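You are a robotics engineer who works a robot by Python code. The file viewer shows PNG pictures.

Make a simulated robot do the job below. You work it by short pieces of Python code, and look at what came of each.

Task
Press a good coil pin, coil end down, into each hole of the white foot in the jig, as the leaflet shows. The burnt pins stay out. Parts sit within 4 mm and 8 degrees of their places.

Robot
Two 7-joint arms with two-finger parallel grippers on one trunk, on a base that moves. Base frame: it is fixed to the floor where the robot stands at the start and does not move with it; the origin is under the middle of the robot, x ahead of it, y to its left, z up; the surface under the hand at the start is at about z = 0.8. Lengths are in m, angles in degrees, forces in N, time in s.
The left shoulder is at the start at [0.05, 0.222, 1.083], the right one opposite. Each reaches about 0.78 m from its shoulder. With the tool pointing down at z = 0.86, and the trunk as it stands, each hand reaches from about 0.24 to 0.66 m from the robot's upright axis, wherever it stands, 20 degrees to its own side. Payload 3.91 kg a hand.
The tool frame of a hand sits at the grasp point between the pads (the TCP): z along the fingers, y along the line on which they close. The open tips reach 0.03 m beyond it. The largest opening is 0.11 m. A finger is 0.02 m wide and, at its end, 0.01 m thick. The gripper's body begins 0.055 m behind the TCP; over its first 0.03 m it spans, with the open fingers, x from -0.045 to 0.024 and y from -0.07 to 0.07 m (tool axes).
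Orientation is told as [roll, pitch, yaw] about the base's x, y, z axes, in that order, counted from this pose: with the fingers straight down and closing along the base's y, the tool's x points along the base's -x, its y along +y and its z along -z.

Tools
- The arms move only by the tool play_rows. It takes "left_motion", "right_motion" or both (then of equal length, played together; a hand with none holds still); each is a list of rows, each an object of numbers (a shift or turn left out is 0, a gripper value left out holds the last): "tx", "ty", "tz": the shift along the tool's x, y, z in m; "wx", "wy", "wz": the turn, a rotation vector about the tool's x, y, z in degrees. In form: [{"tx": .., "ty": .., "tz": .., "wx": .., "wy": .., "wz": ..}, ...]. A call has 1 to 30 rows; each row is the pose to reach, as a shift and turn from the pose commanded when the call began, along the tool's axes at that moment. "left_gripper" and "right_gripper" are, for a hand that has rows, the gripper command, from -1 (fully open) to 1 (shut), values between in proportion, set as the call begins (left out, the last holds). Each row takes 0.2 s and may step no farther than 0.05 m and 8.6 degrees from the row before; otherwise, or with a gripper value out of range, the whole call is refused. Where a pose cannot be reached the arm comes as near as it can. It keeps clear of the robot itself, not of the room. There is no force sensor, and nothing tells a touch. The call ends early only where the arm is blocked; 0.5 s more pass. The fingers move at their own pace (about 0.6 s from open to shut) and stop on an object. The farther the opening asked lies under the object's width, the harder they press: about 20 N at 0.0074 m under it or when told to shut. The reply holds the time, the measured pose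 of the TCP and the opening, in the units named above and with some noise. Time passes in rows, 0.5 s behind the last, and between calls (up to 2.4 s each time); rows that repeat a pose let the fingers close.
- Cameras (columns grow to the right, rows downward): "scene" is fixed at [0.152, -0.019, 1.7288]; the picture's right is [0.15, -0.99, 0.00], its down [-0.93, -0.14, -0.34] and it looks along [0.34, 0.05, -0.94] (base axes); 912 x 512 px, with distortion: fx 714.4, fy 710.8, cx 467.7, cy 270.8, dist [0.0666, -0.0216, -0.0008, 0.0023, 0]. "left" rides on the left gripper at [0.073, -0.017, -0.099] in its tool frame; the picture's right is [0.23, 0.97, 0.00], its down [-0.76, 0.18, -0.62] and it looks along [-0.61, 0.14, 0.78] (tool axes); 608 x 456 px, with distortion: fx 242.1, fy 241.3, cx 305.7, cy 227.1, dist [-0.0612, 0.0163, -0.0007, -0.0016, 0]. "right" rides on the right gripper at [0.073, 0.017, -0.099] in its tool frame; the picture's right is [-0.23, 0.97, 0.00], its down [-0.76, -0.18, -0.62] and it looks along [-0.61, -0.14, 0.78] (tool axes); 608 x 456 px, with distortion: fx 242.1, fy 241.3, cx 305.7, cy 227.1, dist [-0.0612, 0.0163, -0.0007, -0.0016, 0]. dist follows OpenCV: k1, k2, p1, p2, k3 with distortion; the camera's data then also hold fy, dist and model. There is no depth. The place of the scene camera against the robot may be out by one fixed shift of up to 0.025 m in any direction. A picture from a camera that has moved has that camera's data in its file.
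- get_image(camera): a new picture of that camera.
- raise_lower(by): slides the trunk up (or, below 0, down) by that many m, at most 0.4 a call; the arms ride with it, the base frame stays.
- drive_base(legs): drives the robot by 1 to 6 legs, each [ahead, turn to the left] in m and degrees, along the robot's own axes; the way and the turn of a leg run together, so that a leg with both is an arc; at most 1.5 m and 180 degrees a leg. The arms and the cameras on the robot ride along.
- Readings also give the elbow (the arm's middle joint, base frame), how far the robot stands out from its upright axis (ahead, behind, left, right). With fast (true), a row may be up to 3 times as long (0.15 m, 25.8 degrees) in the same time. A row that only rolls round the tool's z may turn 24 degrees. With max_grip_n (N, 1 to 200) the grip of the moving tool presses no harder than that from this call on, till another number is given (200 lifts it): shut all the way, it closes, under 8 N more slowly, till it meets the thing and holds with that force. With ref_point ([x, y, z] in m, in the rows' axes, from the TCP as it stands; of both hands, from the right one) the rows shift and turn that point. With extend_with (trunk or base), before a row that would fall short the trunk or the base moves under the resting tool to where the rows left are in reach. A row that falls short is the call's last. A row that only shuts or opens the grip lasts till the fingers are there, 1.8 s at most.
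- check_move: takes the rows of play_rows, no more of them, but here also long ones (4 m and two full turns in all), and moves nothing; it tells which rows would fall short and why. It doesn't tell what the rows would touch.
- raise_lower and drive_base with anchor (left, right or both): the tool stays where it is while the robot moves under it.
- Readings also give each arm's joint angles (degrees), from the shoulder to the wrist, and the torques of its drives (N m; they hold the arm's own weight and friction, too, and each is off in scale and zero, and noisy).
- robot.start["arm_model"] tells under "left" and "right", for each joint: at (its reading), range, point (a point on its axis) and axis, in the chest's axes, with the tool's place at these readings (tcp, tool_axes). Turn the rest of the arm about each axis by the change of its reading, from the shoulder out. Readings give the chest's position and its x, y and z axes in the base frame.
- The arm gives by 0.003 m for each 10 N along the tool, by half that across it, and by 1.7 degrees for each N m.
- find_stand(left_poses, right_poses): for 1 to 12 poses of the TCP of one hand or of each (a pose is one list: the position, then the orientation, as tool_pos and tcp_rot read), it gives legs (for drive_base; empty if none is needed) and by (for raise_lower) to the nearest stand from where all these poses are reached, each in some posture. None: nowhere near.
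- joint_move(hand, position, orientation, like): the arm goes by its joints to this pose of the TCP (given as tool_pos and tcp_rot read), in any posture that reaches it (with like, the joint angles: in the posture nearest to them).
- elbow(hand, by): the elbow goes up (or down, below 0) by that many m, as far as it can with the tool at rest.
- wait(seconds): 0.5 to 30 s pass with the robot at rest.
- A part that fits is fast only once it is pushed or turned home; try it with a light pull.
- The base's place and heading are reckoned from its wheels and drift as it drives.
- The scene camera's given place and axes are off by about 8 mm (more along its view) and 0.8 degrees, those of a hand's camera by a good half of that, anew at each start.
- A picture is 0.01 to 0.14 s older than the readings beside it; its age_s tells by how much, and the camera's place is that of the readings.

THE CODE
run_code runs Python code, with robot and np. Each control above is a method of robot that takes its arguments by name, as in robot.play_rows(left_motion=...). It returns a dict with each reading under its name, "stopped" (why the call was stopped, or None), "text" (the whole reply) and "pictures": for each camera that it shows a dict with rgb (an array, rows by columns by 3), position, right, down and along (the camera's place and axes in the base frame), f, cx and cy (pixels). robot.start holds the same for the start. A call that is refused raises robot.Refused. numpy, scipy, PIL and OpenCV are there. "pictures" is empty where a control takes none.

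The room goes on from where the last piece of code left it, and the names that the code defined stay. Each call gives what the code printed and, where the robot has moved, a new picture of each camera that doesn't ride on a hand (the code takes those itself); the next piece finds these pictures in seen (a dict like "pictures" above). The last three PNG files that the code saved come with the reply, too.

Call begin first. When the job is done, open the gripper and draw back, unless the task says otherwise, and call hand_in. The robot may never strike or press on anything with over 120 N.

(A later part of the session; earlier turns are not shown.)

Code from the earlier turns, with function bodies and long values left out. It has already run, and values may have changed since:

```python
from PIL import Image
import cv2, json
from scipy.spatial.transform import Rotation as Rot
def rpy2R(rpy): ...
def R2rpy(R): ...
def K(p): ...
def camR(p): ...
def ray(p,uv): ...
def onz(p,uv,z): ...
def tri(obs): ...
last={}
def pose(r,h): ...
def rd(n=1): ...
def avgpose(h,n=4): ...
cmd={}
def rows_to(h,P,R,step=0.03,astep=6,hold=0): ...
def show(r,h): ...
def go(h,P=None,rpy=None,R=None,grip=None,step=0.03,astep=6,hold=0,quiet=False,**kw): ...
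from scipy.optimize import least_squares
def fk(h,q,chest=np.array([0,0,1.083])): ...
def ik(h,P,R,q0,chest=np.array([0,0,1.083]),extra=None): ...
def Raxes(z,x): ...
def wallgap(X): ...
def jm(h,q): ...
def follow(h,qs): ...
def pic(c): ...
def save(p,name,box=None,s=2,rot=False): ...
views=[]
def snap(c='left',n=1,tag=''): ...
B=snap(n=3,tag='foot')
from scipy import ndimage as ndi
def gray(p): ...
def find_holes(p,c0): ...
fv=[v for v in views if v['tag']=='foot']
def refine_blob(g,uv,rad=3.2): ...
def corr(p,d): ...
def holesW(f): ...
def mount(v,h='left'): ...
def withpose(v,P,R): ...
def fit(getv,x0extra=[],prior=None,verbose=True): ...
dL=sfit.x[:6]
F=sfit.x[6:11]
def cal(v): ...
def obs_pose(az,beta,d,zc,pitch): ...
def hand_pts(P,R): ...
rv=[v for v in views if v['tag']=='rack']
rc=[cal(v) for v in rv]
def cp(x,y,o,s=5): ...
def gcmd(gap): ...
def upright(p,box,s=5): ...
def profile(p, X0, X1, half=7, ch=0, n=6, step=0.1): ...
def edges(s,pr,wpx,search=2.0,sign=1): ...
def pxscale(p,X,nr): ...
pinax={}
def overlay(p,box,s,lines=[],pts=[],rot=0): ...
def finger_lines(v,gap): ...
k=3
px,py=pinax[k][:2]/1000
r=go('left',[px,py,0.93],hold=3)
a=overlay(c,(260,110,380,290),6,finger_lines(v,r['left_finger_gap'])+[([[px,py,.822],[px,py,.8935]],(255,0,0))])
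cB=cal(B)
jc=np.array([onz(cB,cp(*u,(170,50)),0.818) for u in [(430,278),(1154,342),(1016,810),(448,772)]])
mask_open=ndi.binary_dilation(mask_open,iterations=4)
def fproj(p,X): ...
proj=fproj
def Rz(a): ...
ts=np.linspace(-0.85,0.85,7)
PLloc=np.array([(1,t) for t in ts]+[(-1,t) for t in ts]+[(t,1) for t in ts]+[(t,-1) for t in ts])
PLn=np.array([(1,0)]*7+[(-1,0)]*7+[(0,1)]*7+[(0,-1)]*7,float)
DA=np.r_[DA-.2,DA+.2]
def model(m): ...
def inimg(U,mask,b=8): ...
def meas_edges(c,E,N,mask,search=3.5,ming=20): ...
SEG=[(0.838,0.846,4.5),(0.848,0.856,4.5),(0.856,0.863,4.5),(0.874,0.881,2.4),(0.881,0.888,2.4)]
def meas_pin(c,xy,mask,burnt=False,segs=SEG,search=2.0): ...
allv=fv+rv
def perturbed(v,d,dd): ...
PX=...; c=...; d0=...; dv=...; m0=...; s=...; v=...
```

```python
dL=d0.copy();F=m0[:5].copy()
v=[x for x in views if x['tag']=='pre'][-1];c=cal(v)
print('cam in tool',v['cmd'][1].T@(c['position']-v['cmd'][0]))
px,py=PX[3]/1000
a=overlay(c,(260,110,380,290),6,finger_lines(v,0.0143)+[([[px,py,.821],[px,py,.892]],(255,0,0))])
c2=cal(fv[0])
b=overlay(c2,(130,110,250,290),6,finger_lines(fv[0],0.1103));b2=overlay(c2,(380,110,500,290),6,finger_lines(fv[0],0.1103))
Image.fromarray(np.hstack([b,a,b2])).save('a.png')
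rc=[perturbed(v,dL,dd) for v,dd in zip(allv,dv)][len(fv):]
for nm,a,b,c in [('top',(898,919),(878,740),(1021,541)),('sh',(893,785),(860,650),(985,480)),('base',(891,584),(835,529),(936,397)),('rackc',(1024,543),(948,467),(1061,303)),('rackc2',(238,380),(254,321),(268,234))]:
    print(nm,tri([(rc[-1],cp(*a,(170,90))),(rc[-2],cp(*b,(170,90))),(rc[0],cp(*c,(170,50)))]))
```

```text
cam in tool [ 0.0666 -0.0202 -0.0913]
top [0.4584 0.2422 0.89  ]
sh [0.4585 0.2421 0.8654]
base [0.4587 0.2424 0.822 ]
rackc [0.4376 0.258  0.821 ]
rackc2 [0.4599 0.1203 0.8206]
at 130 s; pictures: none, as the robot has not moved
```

View /workdir/runs/start0/a.png

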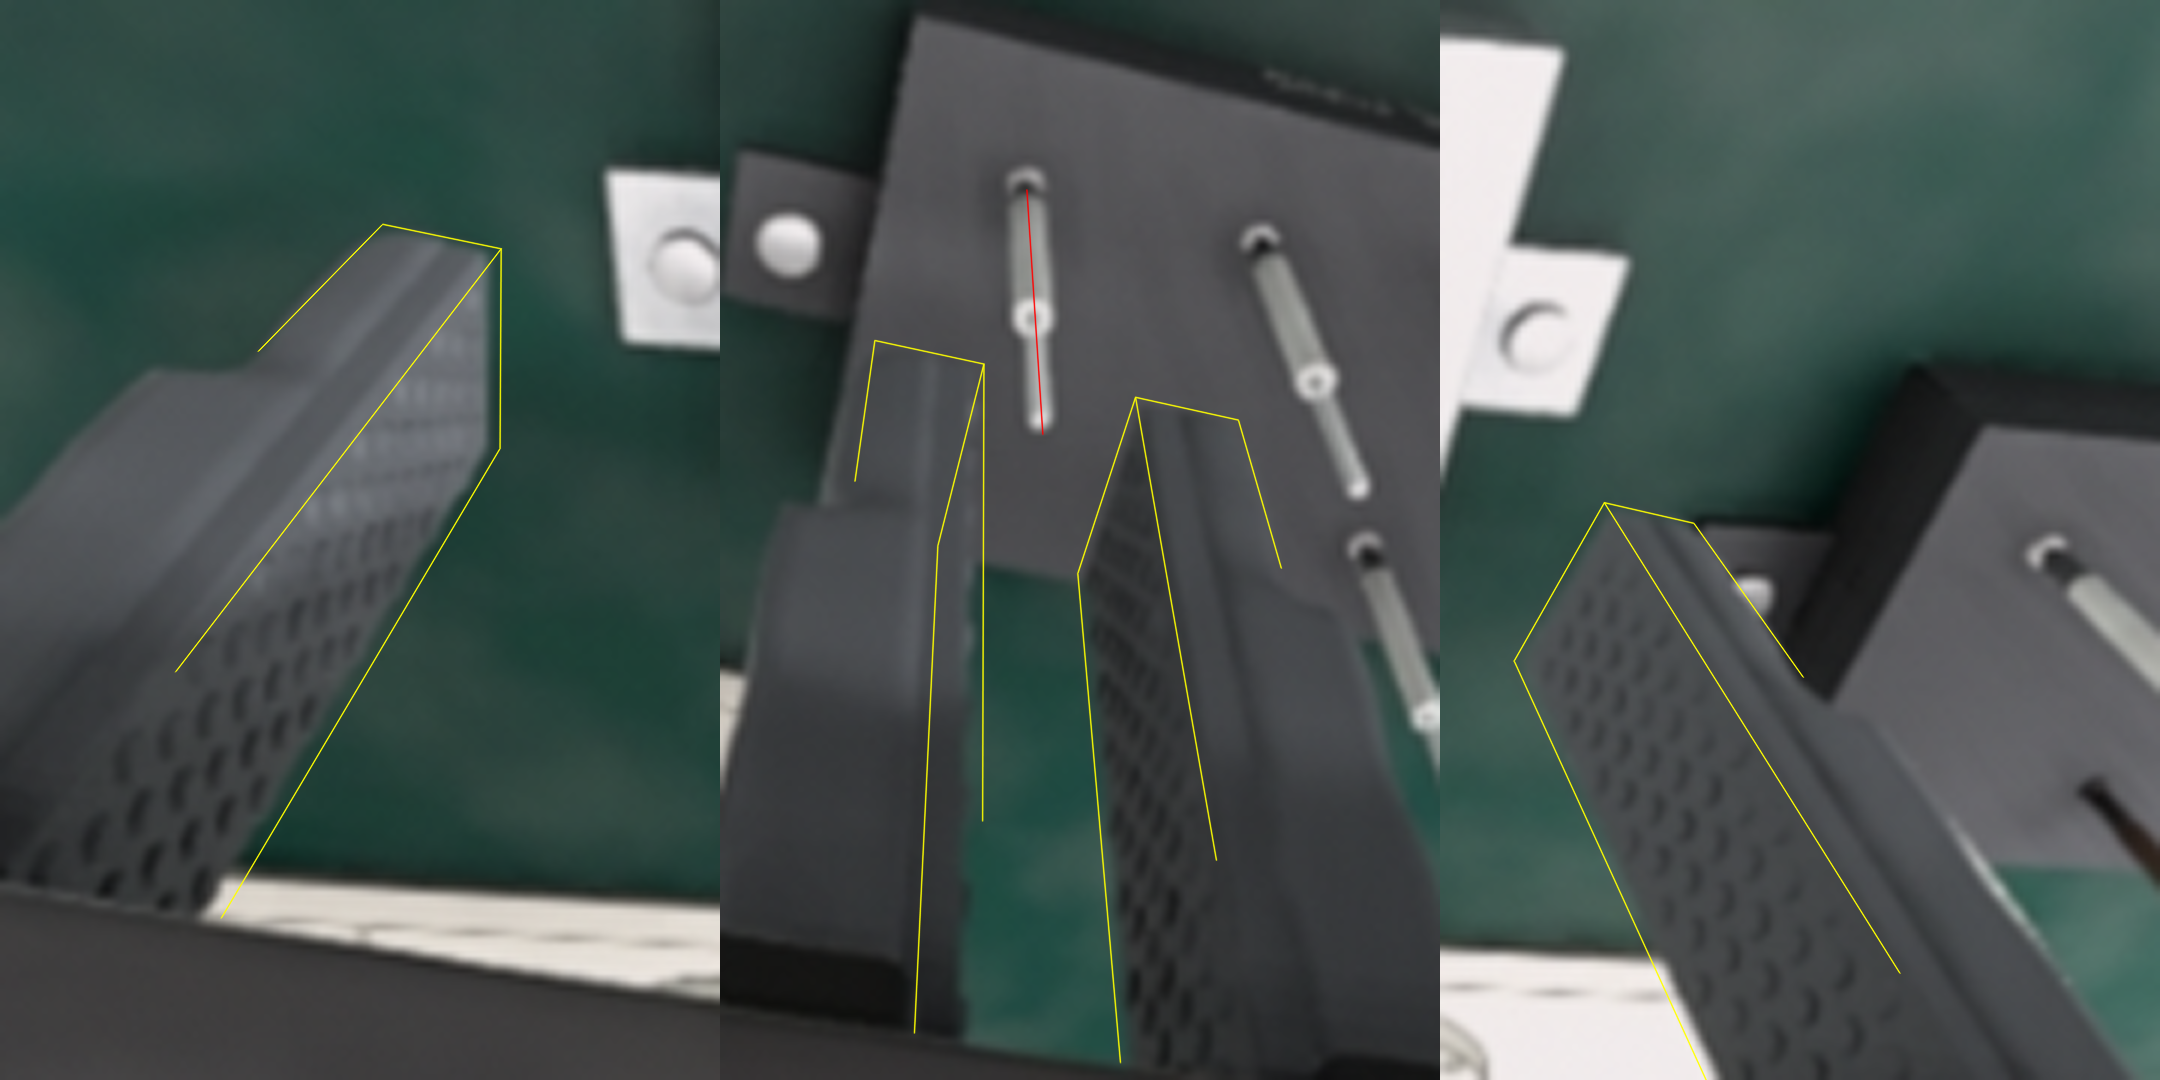

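```python
def pin_offset(c,xy,segs=[(0.838,0.846,4.5),(0.846,0.854,4.5),(0.854,0.861,4.5)]):
    o=[]
    for z0,z1,dia in segs:
        X0=np.r_[xy,z0];X1=np.r_[xy,z1];Xm=(X0+X1)/2
        s,pr,U,nr=profile(c,X0,X1,half=9);sc,h=pxscale(c,Xm,nr)
        a,b,ga,gb=edges(s,pr,dia*abs(sc),2.5);o.append([(a+b)/2/sc,(b-a)/abs(sc),min(ga,gb)])
    return np.array(o),h
k=3;px,py=PX[k]/1000
r=go('left',[px,py,0.915],hold=1)
r=go('left',[px,py,0.8975],hold=3,step=0.01)
v=snap('left',3,'pre');c=cal(v);w=snap('right',3,'pre')
print(pin_offset(c,PX[k]/1000))
a=overlay(c,(260,110,380,290),5,finger_lines(v,0.0143)+[([[px,py,.821],[px,py,.890]],(255,0,0))])
b=upright(w,(250,70,362,170),8)
Image.fromarray(np.hstack([a[:896],b])).save('a.png')
```

```text
left t 130.2 pos [0.475, 0.1431, 0.9149] rot [0.0, 0.1, 9.1] gap 0.0143 elb [0.299, 0.3667, 1.1626] q [109.6, 32.2, -113.1, 92.9, 106.4, -77.3, 64.5] stop None out [0.522, 0.293, 0.436, 0.327]
left t 131.3 pos [0.4748, 0.1428, 0.8972] rot [0.0, 0.1, 9.1] gap 0.0143 elb [0.3034, 0.3648, 1.1538] q [107.7, 32.1, -113.8, 93.2, 104.7, -75.5, 65.1] stop None out [0.521, 0.293, 0.436, 0.327]
(array([[-1.3759,  4.4379, 42.5069],
       [-1.4028,  4.4443, 42.0527],
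       [-1.4607,  4.4142, 37.2893]]), array([-0.4363,  0.8998,  0.    ]))
at 131 s; pictures: scene, a.png
```

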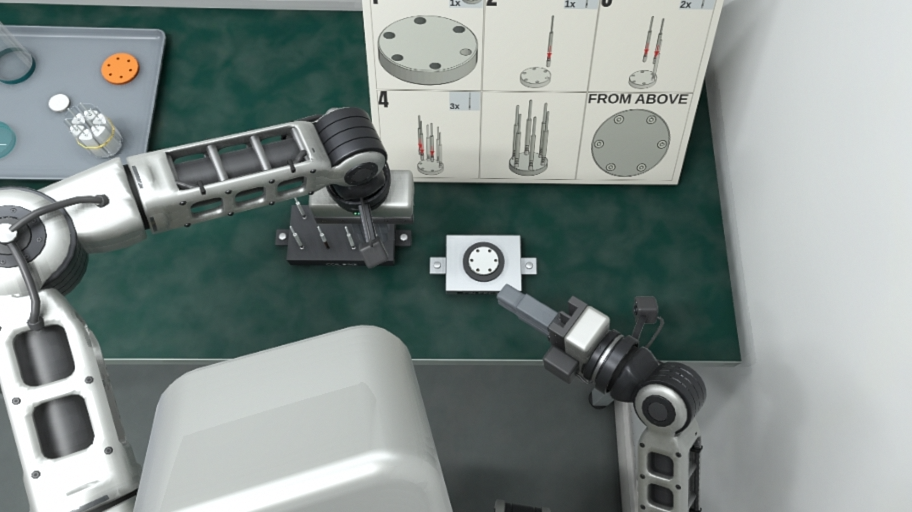

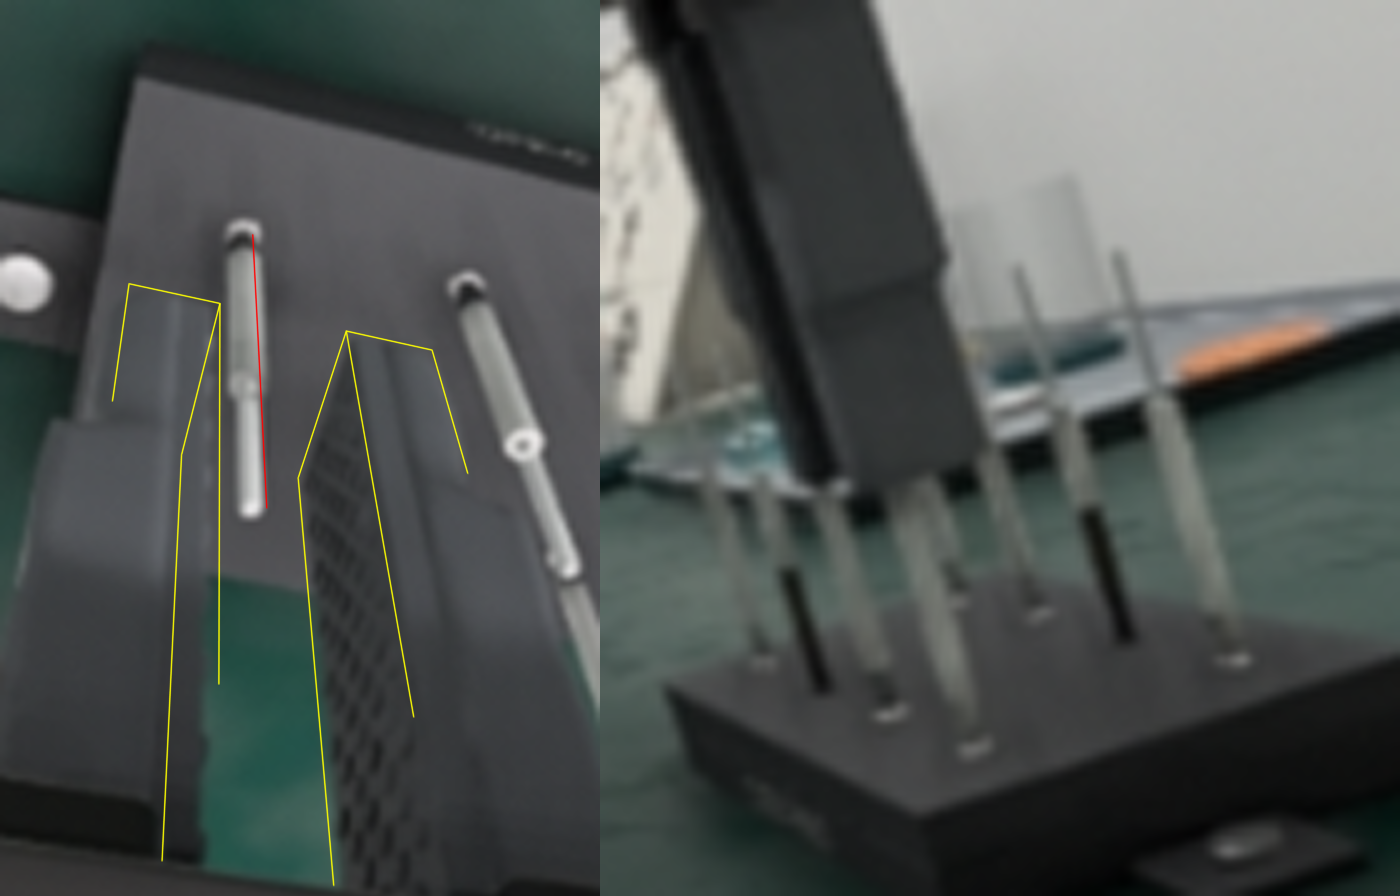

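```python
def hand_mask(gap):
    P=np.zeros(3);R=np.eye(3);c=corr(withpose(fv[0],P,R),dL);m=np.zeros((456,608),np.uint8)
    for sg in (1,-1):
        for (z0,z1,t) in [(0.003,0.0305,0.0105),(-0.04,0.004,0.0155)]:
            X=np.array([[x,sg*(gap/2+y),z] for x in(-.0102,.0102) for y in (0,t) for z in(z0,z1)])
            cv2.fillConvexPoly(m,cv2.convexHull(np.round(proj(c,X)).astype(np.int32)),1)
    cv2.fillPoly(m,[np.array([(0,330),(90,248),(330,278),(530,308),(608,385),(608,456),(0,456)],np.int32)],1)
    return ndi.binary_dilation(m,iterations=2)
inrack=list(range(8))
def loc_rack(v,gap,verbose=False):
    mk=hand_mask(gap);dd=np.zeros(6)
    for it in range(2):
        c=perturbed(v,dL,dd)
        mp=[(k,)+o for k in inrack for o in meas_pin(c,PX[k]/1000,mk,k in(1,6),search=3.5 if it==0 else 1.5)]
        H,E,N=model(m0);me=meas_edges(c,E,N,mk,search=4 if it==0 else 2,ming=30)
        def res(dd):
            c=perturbed(v,dL,dd)
            return np.r_[[(proj(c,np.r_[PX[k]/1000,z])[0]-u)@n/.15 for k,z,u,n in mp],[(proj(c,E[i])[0]-u)@n/.4 for i,u,n in me],dd/[1.5,1.5,1,.1,.1,.1]]
        s=least_squares(res,dd,loss='soft_l1');dd=s.x
    sd=np.sqrt(np.diag(np.linalg.inv(s.jac.T@s.jac)))
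    if verbose: print('n',len(mp),len(me),'dd',dd.round(2),'sd',sd.round(2))
    return v['cmd'][0]+dd[:3]/1000,dd
Pa,dd=loc_rack(v,0.0143,True)
tgt=np.r_[PX[3]/1000,0.8975]
for i in range(3):
    e=tgt-Pa;e[2]=0
    if np.linalg.norm(e)<0.00025: break
    r=go('left',cmd['left'][0]+e,hold=2)
    v=snap('left',2,'pre');Pa,dd=loc_rack(v,0.0143,True);print('cmd step',e*1000,'now off',(Pa-tgt)*1000)
```

```text
n 28 32 dd [-0.14  1.58 -0.47 -0.01 -0.02 -0.04] sd [0.07 0.07 0.27 0.07 0.07 0.02]
left t 132.0 pos [0.475, 0.1412, 0.8972] rot [0.0, 0.0, 9.1] gap 0.0143 elb [0.3029, 0.3649, 1.1529] q [107.7, 31.9, -113.7, 93.1, 104.8, -75.5, 65.2] stop None out [0.522, 0.293, 0.435, 0.327]
n 28 32 dd [ 0.06  1.72 -0.1  -0.    0.   -0.03] sd [0.07 0.07 0.26 0.07 0.07 0.02]
cmd step [ 0.1389 -1.5795  0.    ] now off [ 0.1982  0.1414 -0.1046]
at 132 s; pictures: scene
```

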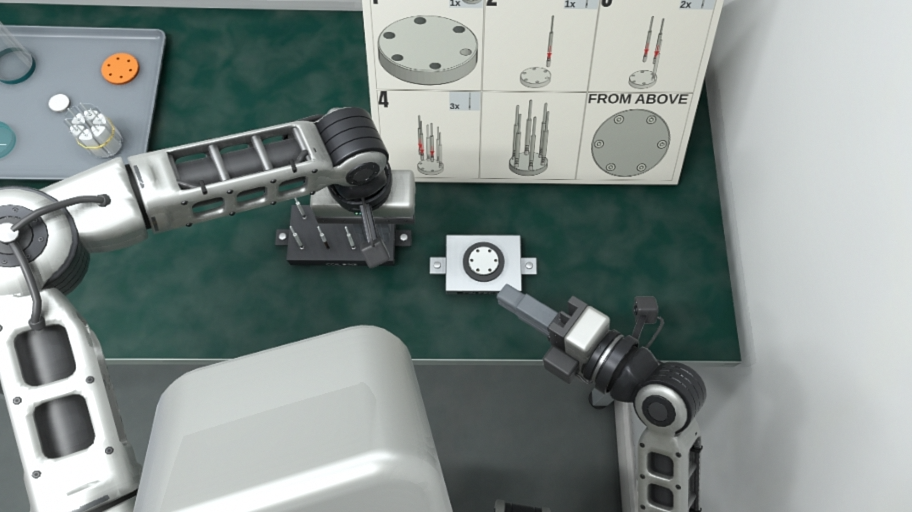

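```python
r=go('left',grip=gcmd(0.006),hold=2)
r=go('left',grip=1,hold=5)
v1=snap('left',2,'grip');w1=snap('right',2,'grip')
P=cmd['left'][0].copy()
r=go('left',P+[0,0,0.004],step=0.001)
v2=snap('left',2,'grip');w2=snap('right',2,'grip')
r=go('left',P+[0,0,0.02],step=0.003,hold=1)
v3=snap('left',2,'grip');w3=snap('right',2,'grip')
Image.fromarray(np.vstack([np.hstack([overlay(v,(270,130,350,230),6) for v in (v1,v2,v3)]),np.hstack([upright(w,(270,90,370,170),6) for w in (w1,w2,w3)])])).save('a.png')
```

```text
left t 133.0 pos [0.4749, 0.1412, 0.8971] rot [0.0, 0.1, 9.1] gap 0.0069 elb [0.3029, 0.3649, 1.1529] q [107.7, 31.9, -113.7, 93.1, 104.8, -75.5, 65.2] stop None out [0.522, 0.293, 0.435, 0.327]
left t 135.0 pos [0.4749, 0.1412, 0.8972] rot [0.0, 0.0, 9.1] gap 0.0011 elb [0.3029, 0.3649, 1.1529] q [107.7, 31.9, -113.7, 93.1, 104.8, -75.5, 65.2] stop None out [0.522, 0.293, 0.435, 0.327]
left t 136.2 pos [0.4734, 0.1417, 0.9006] rot [0.1, 0.0, 9.1] gap 0.0011 elb [0.3021, 0.3661, 1.1572] q [108.0, 31.9, -113.4, 93.2, 105.0, -76.0, 65.3] stop None out [0.521, 0.293, 0.435, 0.327]
left t 137.8 pos [0.4739, 0.1407, 0.9181] rot [0.0, 0.0, 9.1] gap 0.0011 elb [0.2966, 0.3645, 1.1601] q [109.4, 32.0, -112.2, 92.8, 106.2, -78.0, 64.8] stop None out [0.522, 0.293, 0.435, 0.327]
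at 138 s; pictures: scene, a.png
```

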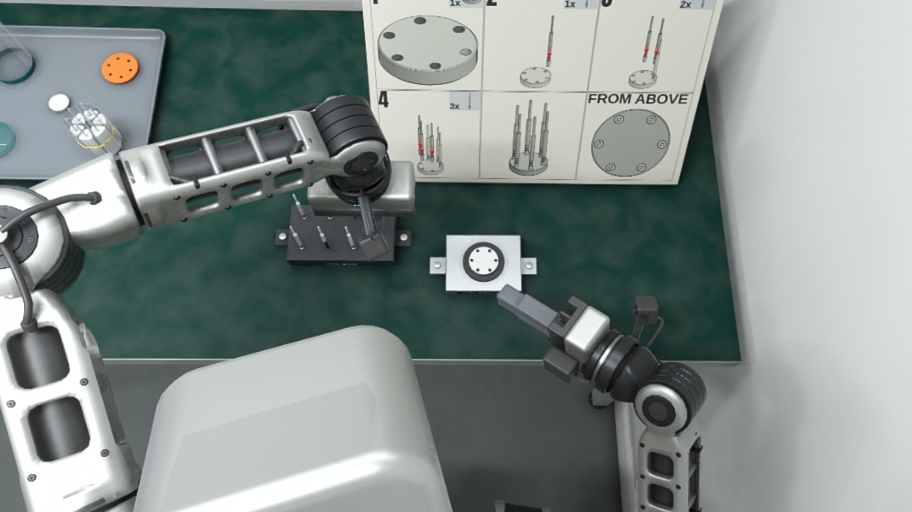

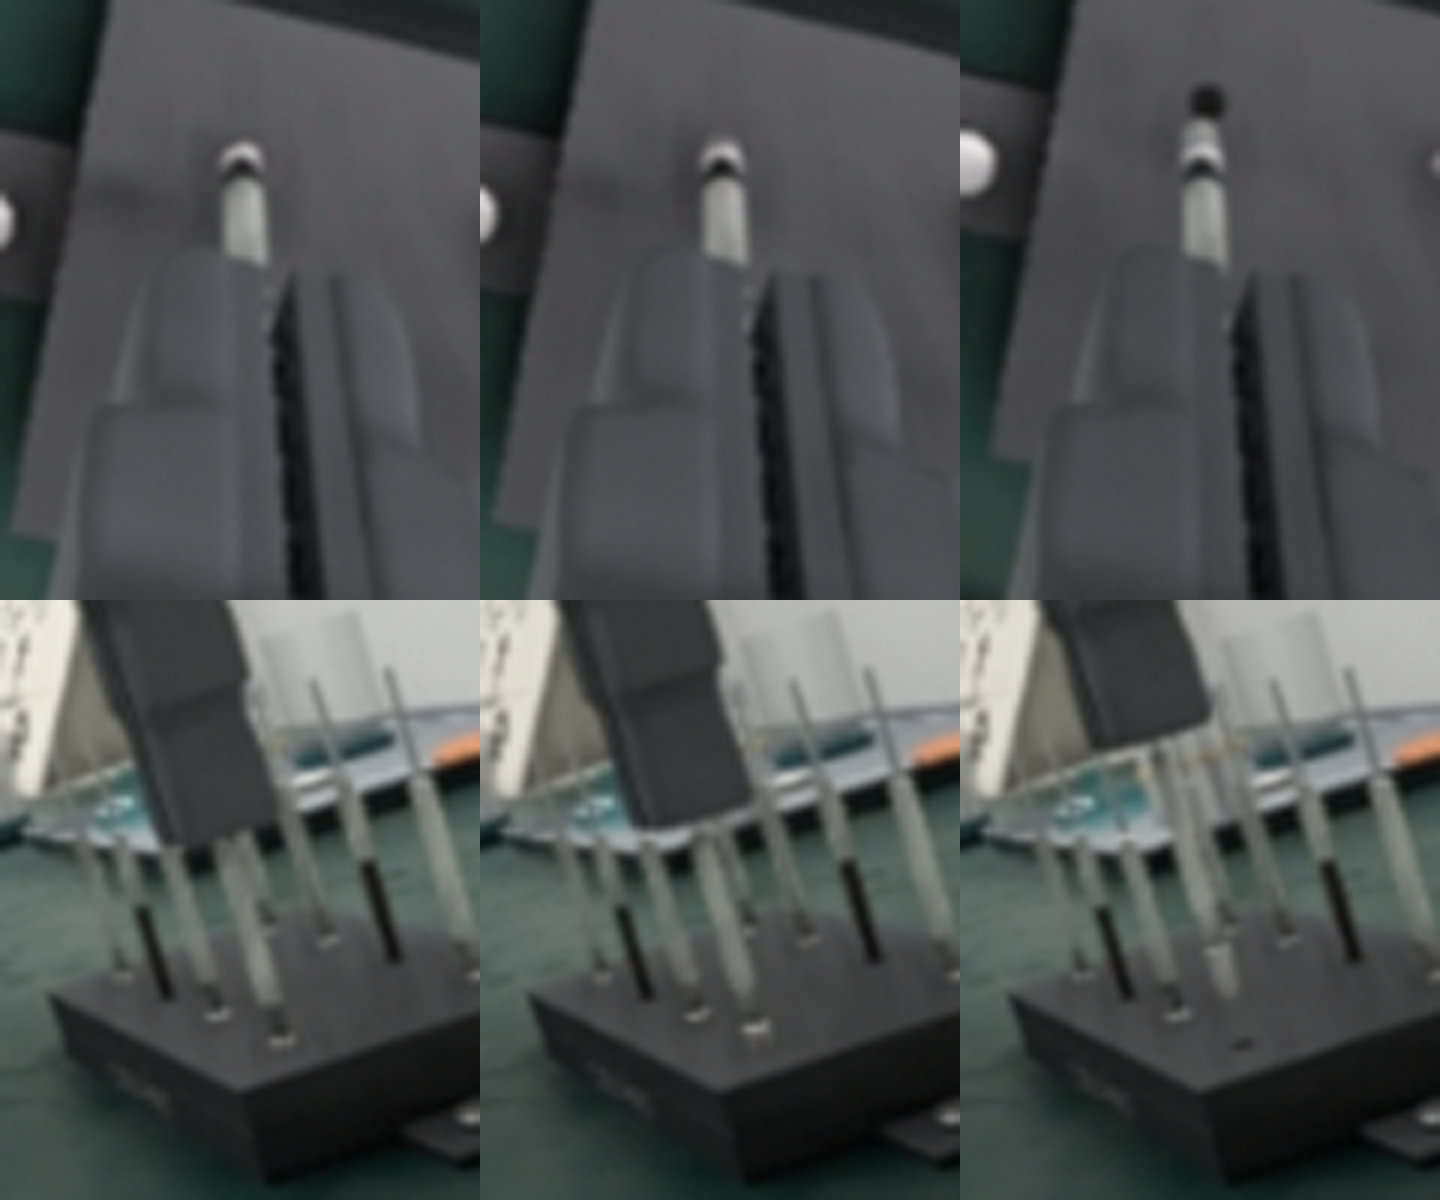

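```python
inrack.remove(3)
r=go('left',cmd['left'][0]+[0,0,0.03],step=0.015)
def rmove(P,R,n):
    P0,Ra=cmd['right'];rvv=Rot.from_matrix(Ra.T@R).as_rotvec()
    for s in np.linspace(0,1,n+1)[1:]:
        r=go('right',P0+(P-P0)*s,R=Ra@Rot.from_rotvec(rvv*s).as_matrix(),quiet=True)
        e=np.array(r['right_elbow']);g=wallgap(e)[0]-0.065
        print(e,round(g,3),r['right_joint angles'],r['stands out'])
        if g<0.025 or r['stopped']: print('STOP');return False
        if e[1]<-0.29:
            r=robot.elbow(hand='right',by=-0.04);last['r']=r;print('  ->',r['right_elbow'])
            if r['right_elbow'][1]<-0.305: print('STOP2');return False
    return True
P,R=obs_pose(80,12,0.17,0.91,12);print(P,hand_pts(P,R))
print(robot.check_move(right_motion=rows_to('right',P,R))['text'])
ok=rmove(P,R,5)
rd(1);w=snap('right',4,'rfoot');save(w,'right.png')
```

```text
left t 138.9 pos [0.4726, 0.1402, 0.9487] rot [-0.1, 0.0, 9.1] gap 0.0011 elb [0.2983, 0.3652, 1.1792] q [112.8, 31.9, -111.5, 92.1, 109.2, -80.6, 64.0] stop None out [0.521, 0.293, 0.434, 0.327]
[ 0.4182 -0.0454  0.906 ] [[ 0.4277 -0.0221  0.8802]
 [ 0.4308 -0.0144  0.9194]
 [ 0.4154 -0.1191  0.8441]
 [ 0.4271 -0.0902  0.9908]
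 [ 0.3505 -0.0929  0.8441]
 [ 0.3622 -0.064   0.9908]
 [ 0.4743 -0.1736  0.9268]]
every row is in reach
[ 0.0849 -0.2748  0.7898] 0.071 [2.5, 10.9, -6.9, 126.8, 66.2, -66.7, -130.1] [0.522, 0.293, 0.434, 0.329]
[ 0.0862 -0.2772  0.7908] 0.068 [3.8, 11.1, -7.3, 125.0, 67.7, -67.0, -131.1] [0.522, 0.293, 0.434, 0.33]
[ 0.0977 -0.278   0.7947] 0.065 [5.3, 11.2, -7.6, 123.2, 69.2, -67.5, -132.1] [0.522, 0.293, 0.434, 0.332]
[ 0.1023 -0.2772  0.7951] 0.065 [6.5, 11.4, -7.8, 121.6, 70.3, -67.8, -133.0] [0.522, 0.293, 0.434, 0.332]
[ 0.1103 -0.277   0.7966] 0.064 [7.9, 11.4, -8.2, 119.7, 71.7, -68.4, -134.2] [0.522, 0.293, 0.434, 0.333]
at 143 s; pictures: scene, right.png
```

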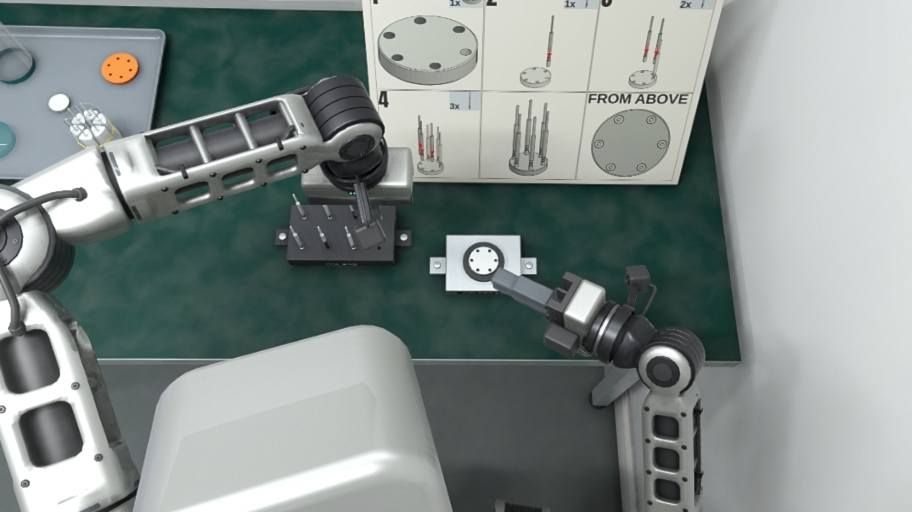

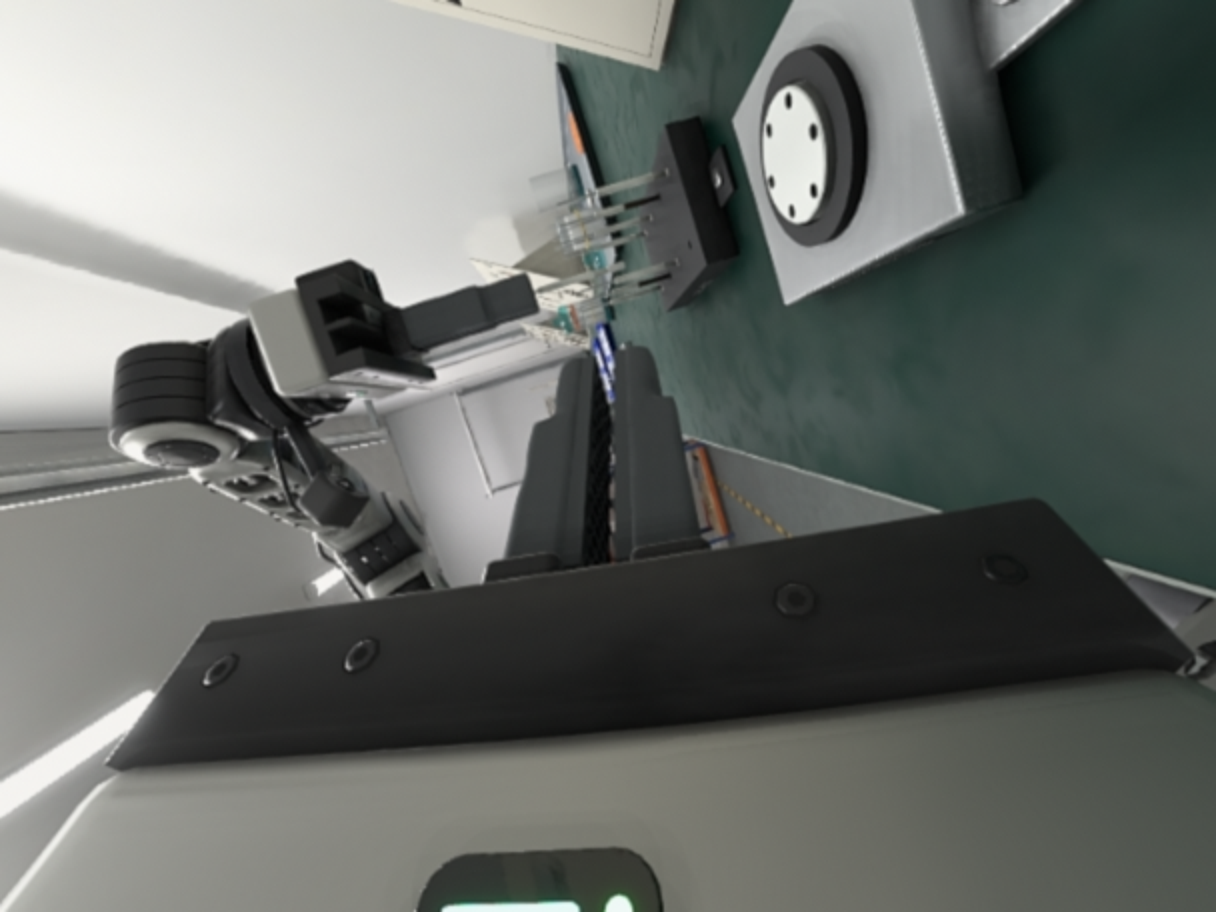

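```python
P,R=obs_pose(80,5,0.18,0.912,12);print(P,hand_pts(P,R)[:2])
ok=rmove(P,R,4)
rd(2);w=snap('right',4,'rfoot')
H,E,N=model(m0)
Image.fromarray(overlay(w,(330,0,520,150),7,[],[(x,(255,0,0)) for x in H]+[(x,(0,0,255)) for x in E])).save('a.png')
print(proj(w,H))
```

```text
[ 0.402  -0.0598  0.908 ] [[ 0.4086 -0.0355  0.8822]
 [ 0.4107 -0.0275  0.9214]]
[ 0.1104 -0.2849  0.7996] 0.056 [8.0, 12.5, -7.6, 119.5, 74.2, -69.5, -135.2] [0.522, 0.293, 0.435, 0.339]
[ 0.11   -0.2878  0.797 ] 0.054 [8.1, 13.4, -7.0, 119.2, 76.8, -70.8, -136.3] [0.522, 0.293, 0.435, 0.345]
[ 0.1089 -0.2867  0.7995] 0.055 [8.1, 13.3, -6.0, 119.0, 78.4, -72.7, -137.4] [0.522, 0.293, 0.434, 0.344]
[ 0.1121 -0.2937  0.8007] 0.047 [8.3, 14.2, -5.5, 118.5, 81.0, -74.2, -138.6] [0.522, 0.293, 0.434, 0.35]
  -> [0.1101, -0.2646, 0.7932]
[[393.5456  34.2456]
 [382.8429  17.3978]
 [373.5355  31.7542]
 [374.1637  58.2725]
 [382.9915  73.8246]
 [392.9123  64.1522]]
at 147 s; pictures: scene, a.png
```

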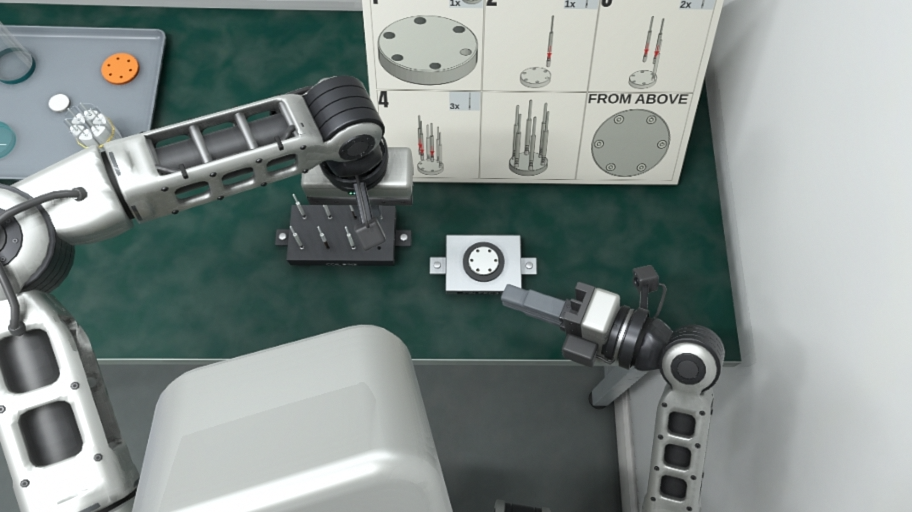

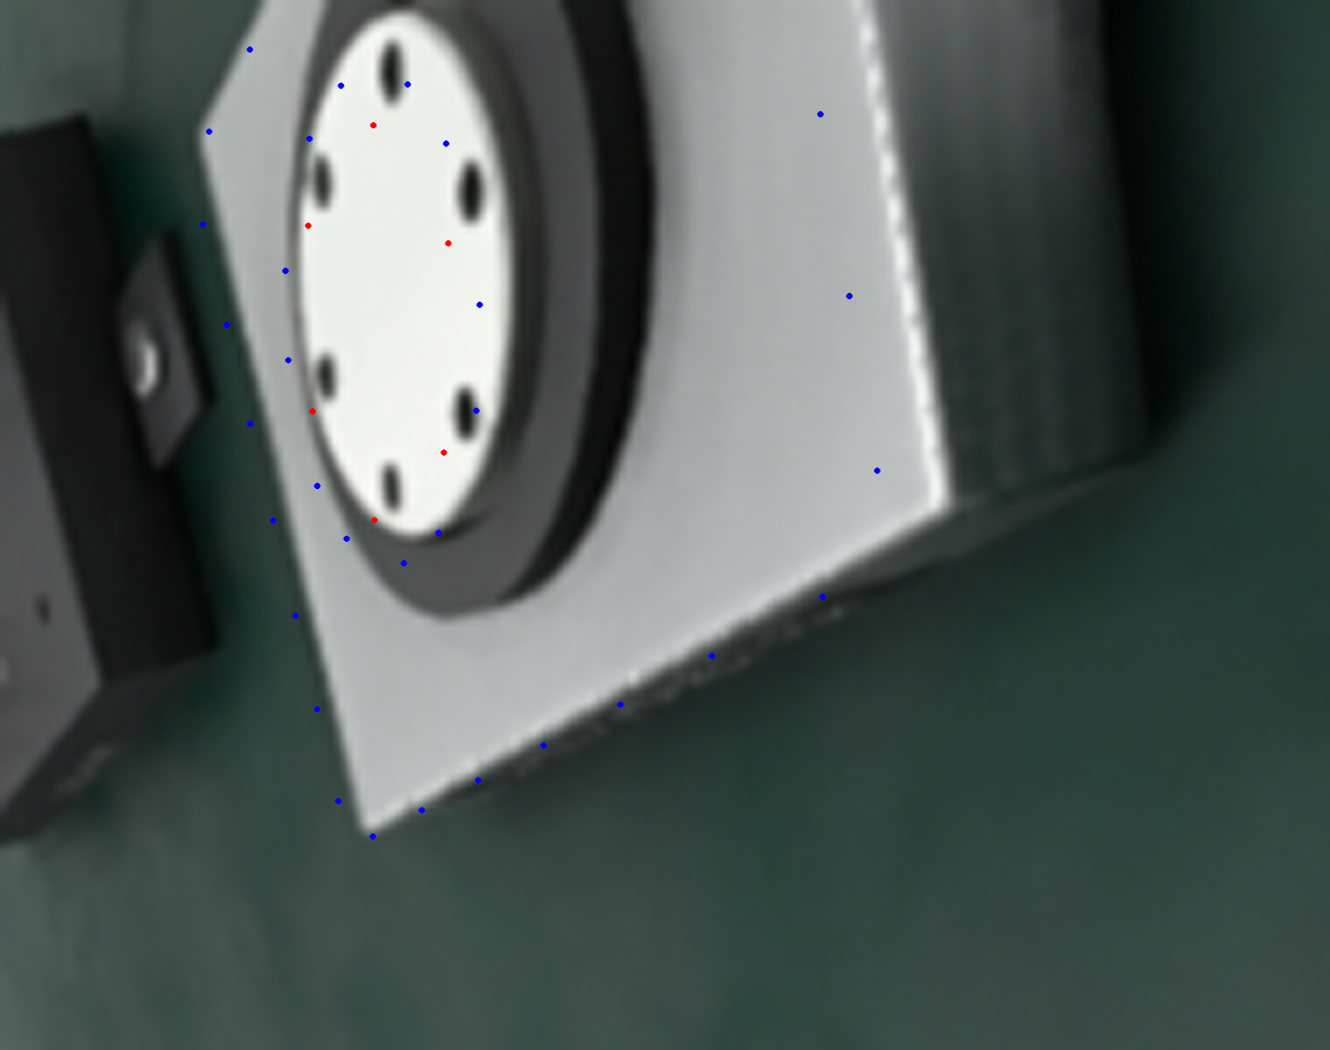

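```python
P,R=obs_pose(80,9,0.185,0.914,12);print(P,hand_pts(P,R)[:2])
ok=rmove(P,R,2)
rd(2);w=snap('right',4,'rfoot')
def hole_fit(c,i,H,rad=2.0,g=None):
    # centroid of dark blob, window shaped as the projected hole
    g=c['img'].mean(2) if g is None else g
    U=proj(c,[H[i],H[i]+[.001,0,0],H[i]+[0,.001,0]]);J=np.c_[U[1]-U[0],U[2]-U[0]]
    C=J@J.T*rad**2+np.eye(2)*1.3**2;Ci=np.linalg.inv(C);uv=U[0].copy()
    for it in range(10):
        y,x=np.mgrid[int(uv[1])-7:int(uv[1])+9,int(uv[0])-7:int(uv[0])+9]
        if y.min()<0: return None
        sub=g[y,x];dx=np.stack([x-uv[0],y-uv[1]],-1);m=np.sqrt(np.einsum('...i,ij,...j',dx,Ci,dx))
        wt=np.clip((1.25-m)/.35,0,1);wh=np.percentile(sub[m<2],85);mn=sub[wt>0].min()
        d=np.clip(wh-0.3*(wh-mn)-sub,0,0.55*(wh-mn))*wt
        uv=np.array([(d*x).sum(),(d*y).sum()])/d.sum()
    return uv
hs=find_holes(corr(w,np.zeros(6)),F[:3]/1000+[0.003,0,0]);print(hs,proj(w,H))
from scipy.optimize import linear_sum_assignment
U=proj(w,H);D=np.linalg.norm((U-U.mean(0))[:,None]-(hs-hs.mean(0))[None],axis=2);hs=hs[linear_sum_assignment(D)[1]]
s=least_squares(lambda d:np.r_[(proj(corr(w,d),H)-hs).ravel()/.4,d/[6,6,6,.8,.8,.8]],np.zeros(6));print(s.x)
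Rbase={k:w[k] for k in ['position','right','down','along']};dR=s.x
def loc_right(w,d0,holes,verbose=False,skipE=(),prior=[6,6,6,.8,.8,.8],pm=np.zeros(6)):
    w=dict(w);w.update(Rbase);d=d0.copy();H,E,N=model(m0)
    for it in range(2):
        c=corr(w,d);me=[o for o in meas_edges(c,E,N,None,search=3 if it==0 else 1.5,ming=12) if o[0] not in skipE]
        hu=[(i,hole_fit(c,i,H)) for i in holes]
        def res(d,split=False):
            c=corr(w,d);a=np.array([(proj(c,E[i])[0]-u)@n for i,u,n in me]);b=np.array([proj(c,H[i])[0]-u for i,u in hu]).ravel()
            return (a,b) if split else np.r_[a/.35,b/.12,(d-pm)/prior]
        d=least_squares(res,d,loss='soft_l1').x
    if verbose: a,b=res(d,True);print(d,[(o[0],round(x,2)) for o,x in zip(me,a.tolist())],b.round(2))
    return corr(w,d),d
cR,dR=loc_right(w,dR,range(6),True);wref=w
Image.fromarray(overlay(cR,(330,0,520,150),7,[],[(x,(255,0,0)) for x in H]+[(x,(0,0,255)) for x in E])).save('a.png')
```

```text
[ 0.4094 -0.0619  0.91  ] [[ 0.4176 -0.0381  0.8842]
 [ 0.4203 -0.0303  0.9234]]
[ 0.109  -0.262   0.7953] 0.08 [7.6, 7.8, -1.5, 119.3, 76.1, -79.2, -138.8] [0.522, 0.293, 0.434, 0.312]
[ 0.1076 -0.2626  0.7948] 0.079 [7.4, 7.5, -1.4, 119.8, 74.5, -78.0, -137.9] [0.522, 0.293, 0.434, 0.31]
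[[397.  53.]
 [397.  81.]
 [386.  37.]
 [388.  91.]
 [377.  51.]] [[393.0078  59.5755]
 [382.581   44.6351]
 [374.2378  57.3443]
 [375.4165  81.2146]
 [384.122   95.3754]
 [393.2418  86.5091]]
Traceback (most recent call last):
  File "code40", line 21, in <module>
    s=least_squares(lambda d:np.r_[(proj(corr(w,d),H)-hs).ravel()/.4,d/[6,6,6,.8,.8,.8]],np.zeros(6));print(s.x)
  File "code40", line 21, in <lambda>
    s=least_squares(lambda d:np.r_[(proj(corr(w,d),H)-hs).ravel()/.4,d/[6,6,6,.8,.8,.8]],np.zeros(6));print(s.x)
                                    ~~~~~~~~~~~~~~~~~^~~
ValueError: operands could not be broadcast together with shapes (6,2) (5,2)
at 149 s; pictures: scene
```

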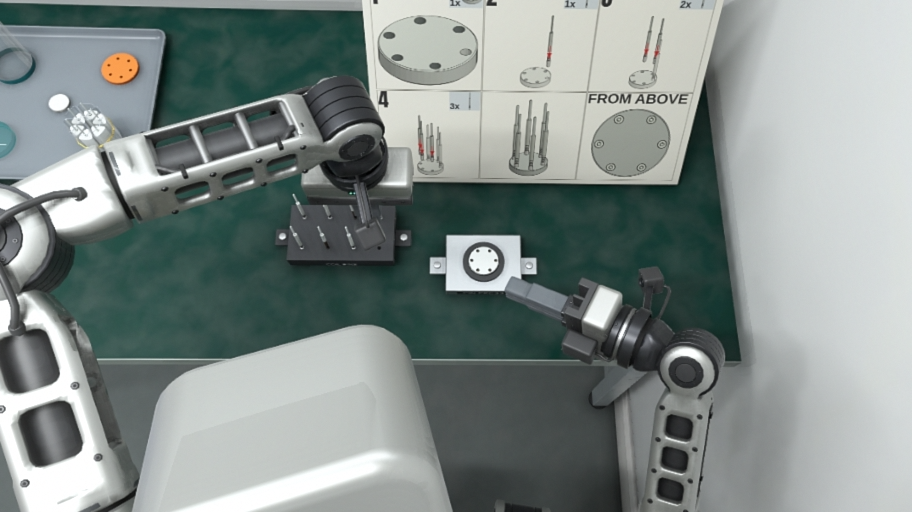

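```python
idx=[0,5,1,4,2]
s=least_squares(lambda d:np.r_[(proj(corr(w,d),H[idx])-hs0).ravel()/.4,d/[6,6,6,.8,.8,.8]],np.zeros(6)) if (hs0:=np.array([[397,53],[397,81],[386,37],[388,91],[377,51.]])) is not None else None
print(s.x)
Rbase={k:w[k] for k in ['position','right','down','along']};dR=s.x
def loc_right(w,d0,holes,verbose=False,skipE=(),prior=[6,6,6,.8,.8,.8],pm=np.zeros(6)):
    w=dict(w);w.update(Rbase);d=d0.copy();H,E,N=model(m0)
    for it in range(2):
        c=corr(w,d);me=[o for o in meas_edges(c,E,N,None,search=3 if it==0 else 1.5,ming=12) if o[0] not in skipE]
        hu=[(i,hole_fit(c,i,H)) for i in holes]
        def res(d,split=False):
            c=corr(w,d);a=np.array([(proj(c,E[i])[0]-u)@n for i,u,n in me]);b=np.array([proj(c,H[i])[0]-u for i,u in hu]).ravel()
            return (a,b) if split else np.r_[a/.35,b/.12,(d-pm)/prior]
        d=least_squares(res,d,loss='soft_l1').x
    if verbose: a,b=res(d,True);print(d,[(int(o[0]),round(x,2)) for o,x in zip(me,a.tolist())],b.round(2))
    return corr(w,d),d
cR,dR=loc_right(w,dR,range(6),True);wref=w
Image.fromarray(overlay(cR,(330,0,520,150),7,[],[(x,(255,0,0)) for x in H]+[(x,(0,0,255)) for x in E])).save('a.png')
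```

```text
[ 0.9714 -1.7627  6.1183 -0.3278 -0.5034  0.2095]
[-0.6184  1.354   5.8661  0.2934 -0.0978  0.0514] [(0, -0.32), (1, 0.44), (2, 0.3), (3, 0.25), (4, 0.19), (5, -0.63), (6, -0.06), (7, 0.26), (8, 0.52), (9, 0.39), (10, -0.29), (11, -0.51), (16, 0.21), (17, 0.16), (18, 0.11), (19, 0.09), (20, 0.08), (21, -0.04), (22, -0.0), (23, 0.1), (24, 0.1), (25, 0.11), (26, 0.05), (27, 0.13), (28, 0.06), (29, 0.09), (30, 0.16), (31, 0.08), (32, 0.18), (33, -0.3), (34, -0.43), (35, -0.39), (36, -0.04)] [ 0.19 -0.1   0.08 -0.04  0.04  0.11  0.27 -0.08  0.06  0.05  0.16 -0.03]
at 149 s; pictures: a.png
```

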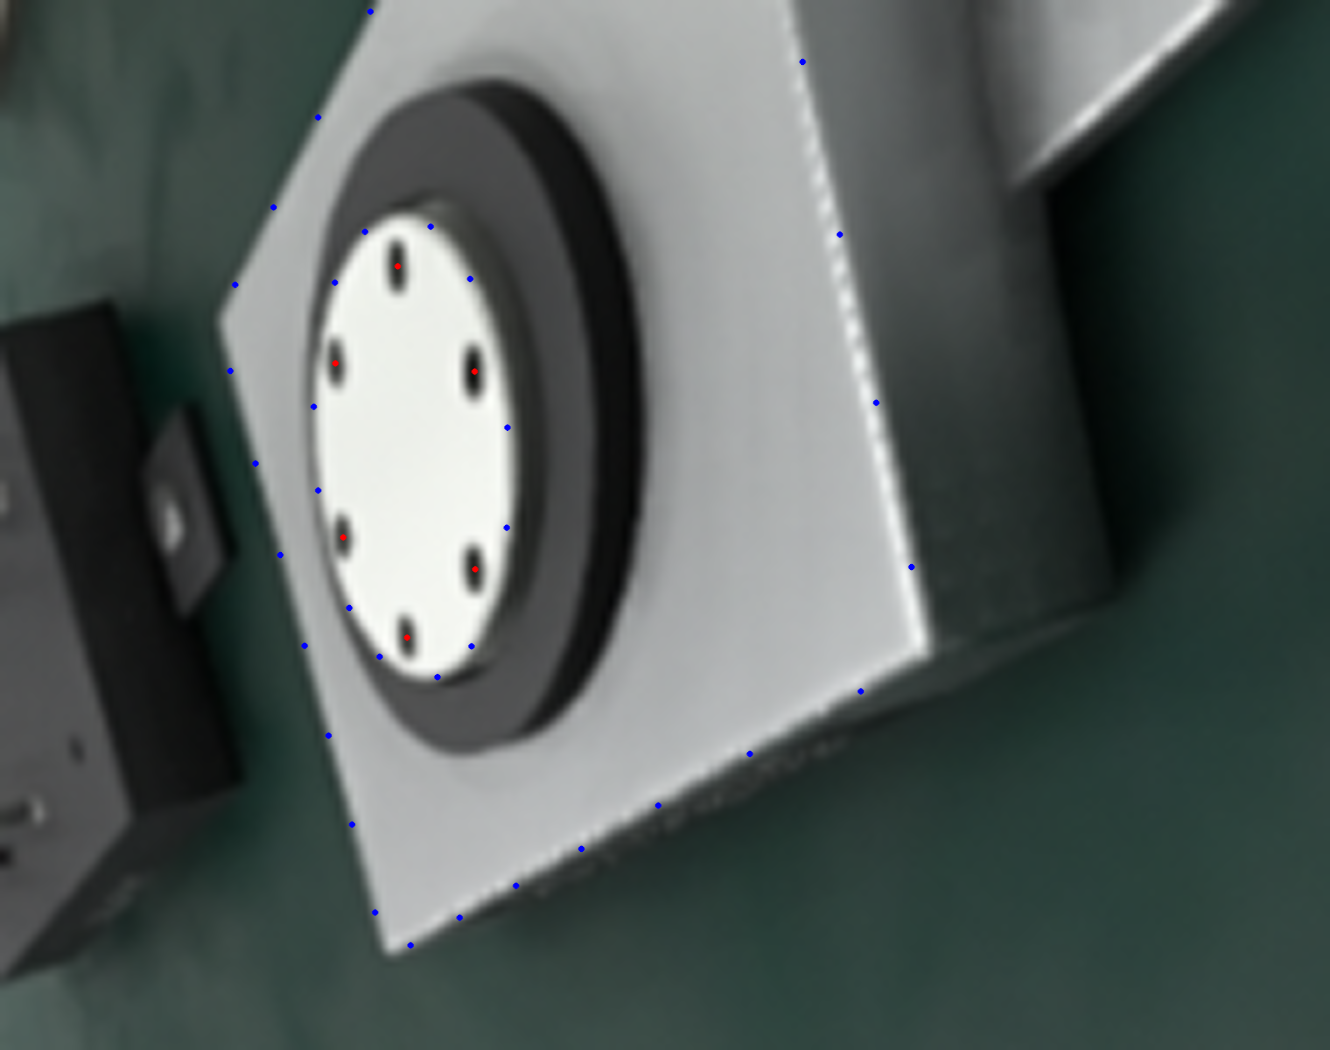

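```python
H=holesW(F);print(H)
def rect(c,xy,z0,z1,half=8,res=0.1):
    # vertical plane through xy facing the camera; returns image (rows: z high->low, cols: h)
    d=np.r_[xy,0]-np.r_[c['position'][:2],0];d/=np.linalg.norm(d);h=np.array([d[1],-d[0],0])
    s=np.arange(-half,half+1e-6,res);z=np.arange(z1*1000,z0*1000-1e-6,-res)
    X=np.r_[xy,0]+s[None,:,None]*h/1000+z[:,None,None]*np.array([0,0,.001])
    U=proj(c,X.reshape(-1,3)).reshape(len(z),len(s),2).astype(np.float32)
    im=np.stack([ndi.map_coordinates(c['img'][...,k],[U[...,1],U[...,0]],order=3,mode='nearest') for k in range(3)],-1)
    return im,s,z,h
def rectshow(c,xy,z0=0.815,z1=0.895,half=12,res=0.08,gam=1.0):
    im,s,z,h=rect(c,xy,z0,z1,half,res);a=(255*np.clip(im/255,0,1)**gam).astype(np.uint8).copy()
    m=len(s)//2
    for i,zz in enumerate(z):
        if abs(zz-round(zz))<res/2 and round(zz)%2==0:
            L=10 if round(zz)%10==0 else 4;a[i,:L]=(255,255,0);a[i,m]=(255,0,0)
            if round(zz)%10==0: cv2.putText(a,str(int(round(zz))),(12,i+4),0,.4,(255,255,0),1)
    return a
r=go('left',[H[0,0],0.06,0.95],rpy=[0,0,9])
r=go('left',[H[0,0],H[0,1],0.945])
r=go('left',[H[0,0],H[0,1],0.925],step=0.01,hold=3)
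v=snap('left',4,'ins');w=snap('right',4,'ins')
cR,dR=loc_right(w,dR,range(6),True)
Image.fromarray(np.hstack([rectshow(cR,H[0,:2],half=20),rectshow(cal(v),H[0,:2]),overlay(cal(v),(270,110,350,210),10)[:1001] if False else np.vstack([overlay(cal(v),(270,110,350,210),10),np.zeros((1,800,3),np.uint8)])])).save('a.png')
```

```text
[[ 0.4802 -0.0141  0.8236]
 [ 0.4926 -0.0042  0.8236]
 [ 0.4902  0.0115  0.8236]
 [ 0.4754  0.0172  0.8236]
 [ 0.463   0.0073  0.8236]
 [ 0.4655 -0.0083  0.8236]]
left t 150.1 pos [0.48, 0.0594, 0.9489] rot [0.1, 0.1, 9.1] gap 0.0011 elb [0.3212, 0.2991, 1.1737] q [109.8, 18.5, -107.9, 83.4, 110.3, -81.5, 69.4] stop None out [0.528, 0.293, 0.368, 0.31]
left t 151.1 pos [0.4802, -0.0151, 0.9462] rot [0.1, 0.1, 9.2] gap 0.0011 elb [0.3355, 0.2323, 1.1709] q [108.1, 5.5, -106.6, 72.9, 111.8, -81.9, 72.2] stop None out [0.527, 0.293, 0.299, 0.31]
left t 152.1 pos [0.4802, -0.0141, 0.9265] rot [0.0, 0.1, 9.1] gap 0.0011 elb [0.3396, 0.2307, 1.1625] q [106.5, 5.6, -108.5, 73.9, 110.9, -79.1, 72.6] stop None out [0.528, 0.293, 0.3, 0.31]
[-0.3258  1.1328  5.8439  0.2331 -0.1133  0.0765] [(0, -0.29), (1, 0.36), (2, 0.34), (3, 0.2), (4, 0.16), (5, -0.46), (6, -0.2), (7, 0.26), (8, 0.5), (9, 0.42), (10, -0.23), (11, -0.6), (16, 0.18), (17, 0.16), (18, 0.12), (19, 0.21), (20, 0.12), (21, 0.0), (22, 0.02), (23, 0.11), (24, 0.08), (25, 0.11), (26, 0.0), (27, 0.16), (28, 0.01), (29, 0.09), (30, 0.15), (31, -0.01), (32, 0.26), (33, -0.24), (34, -0.32), (35, -0.16), (36, -0.04)] [ 0.08 -0.13  0.1   0.01  0.08  0.08  0.37 -0.07  0.02  0.04  0.1  -0.09]
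at 152 s; pictures: scene, a.png
```

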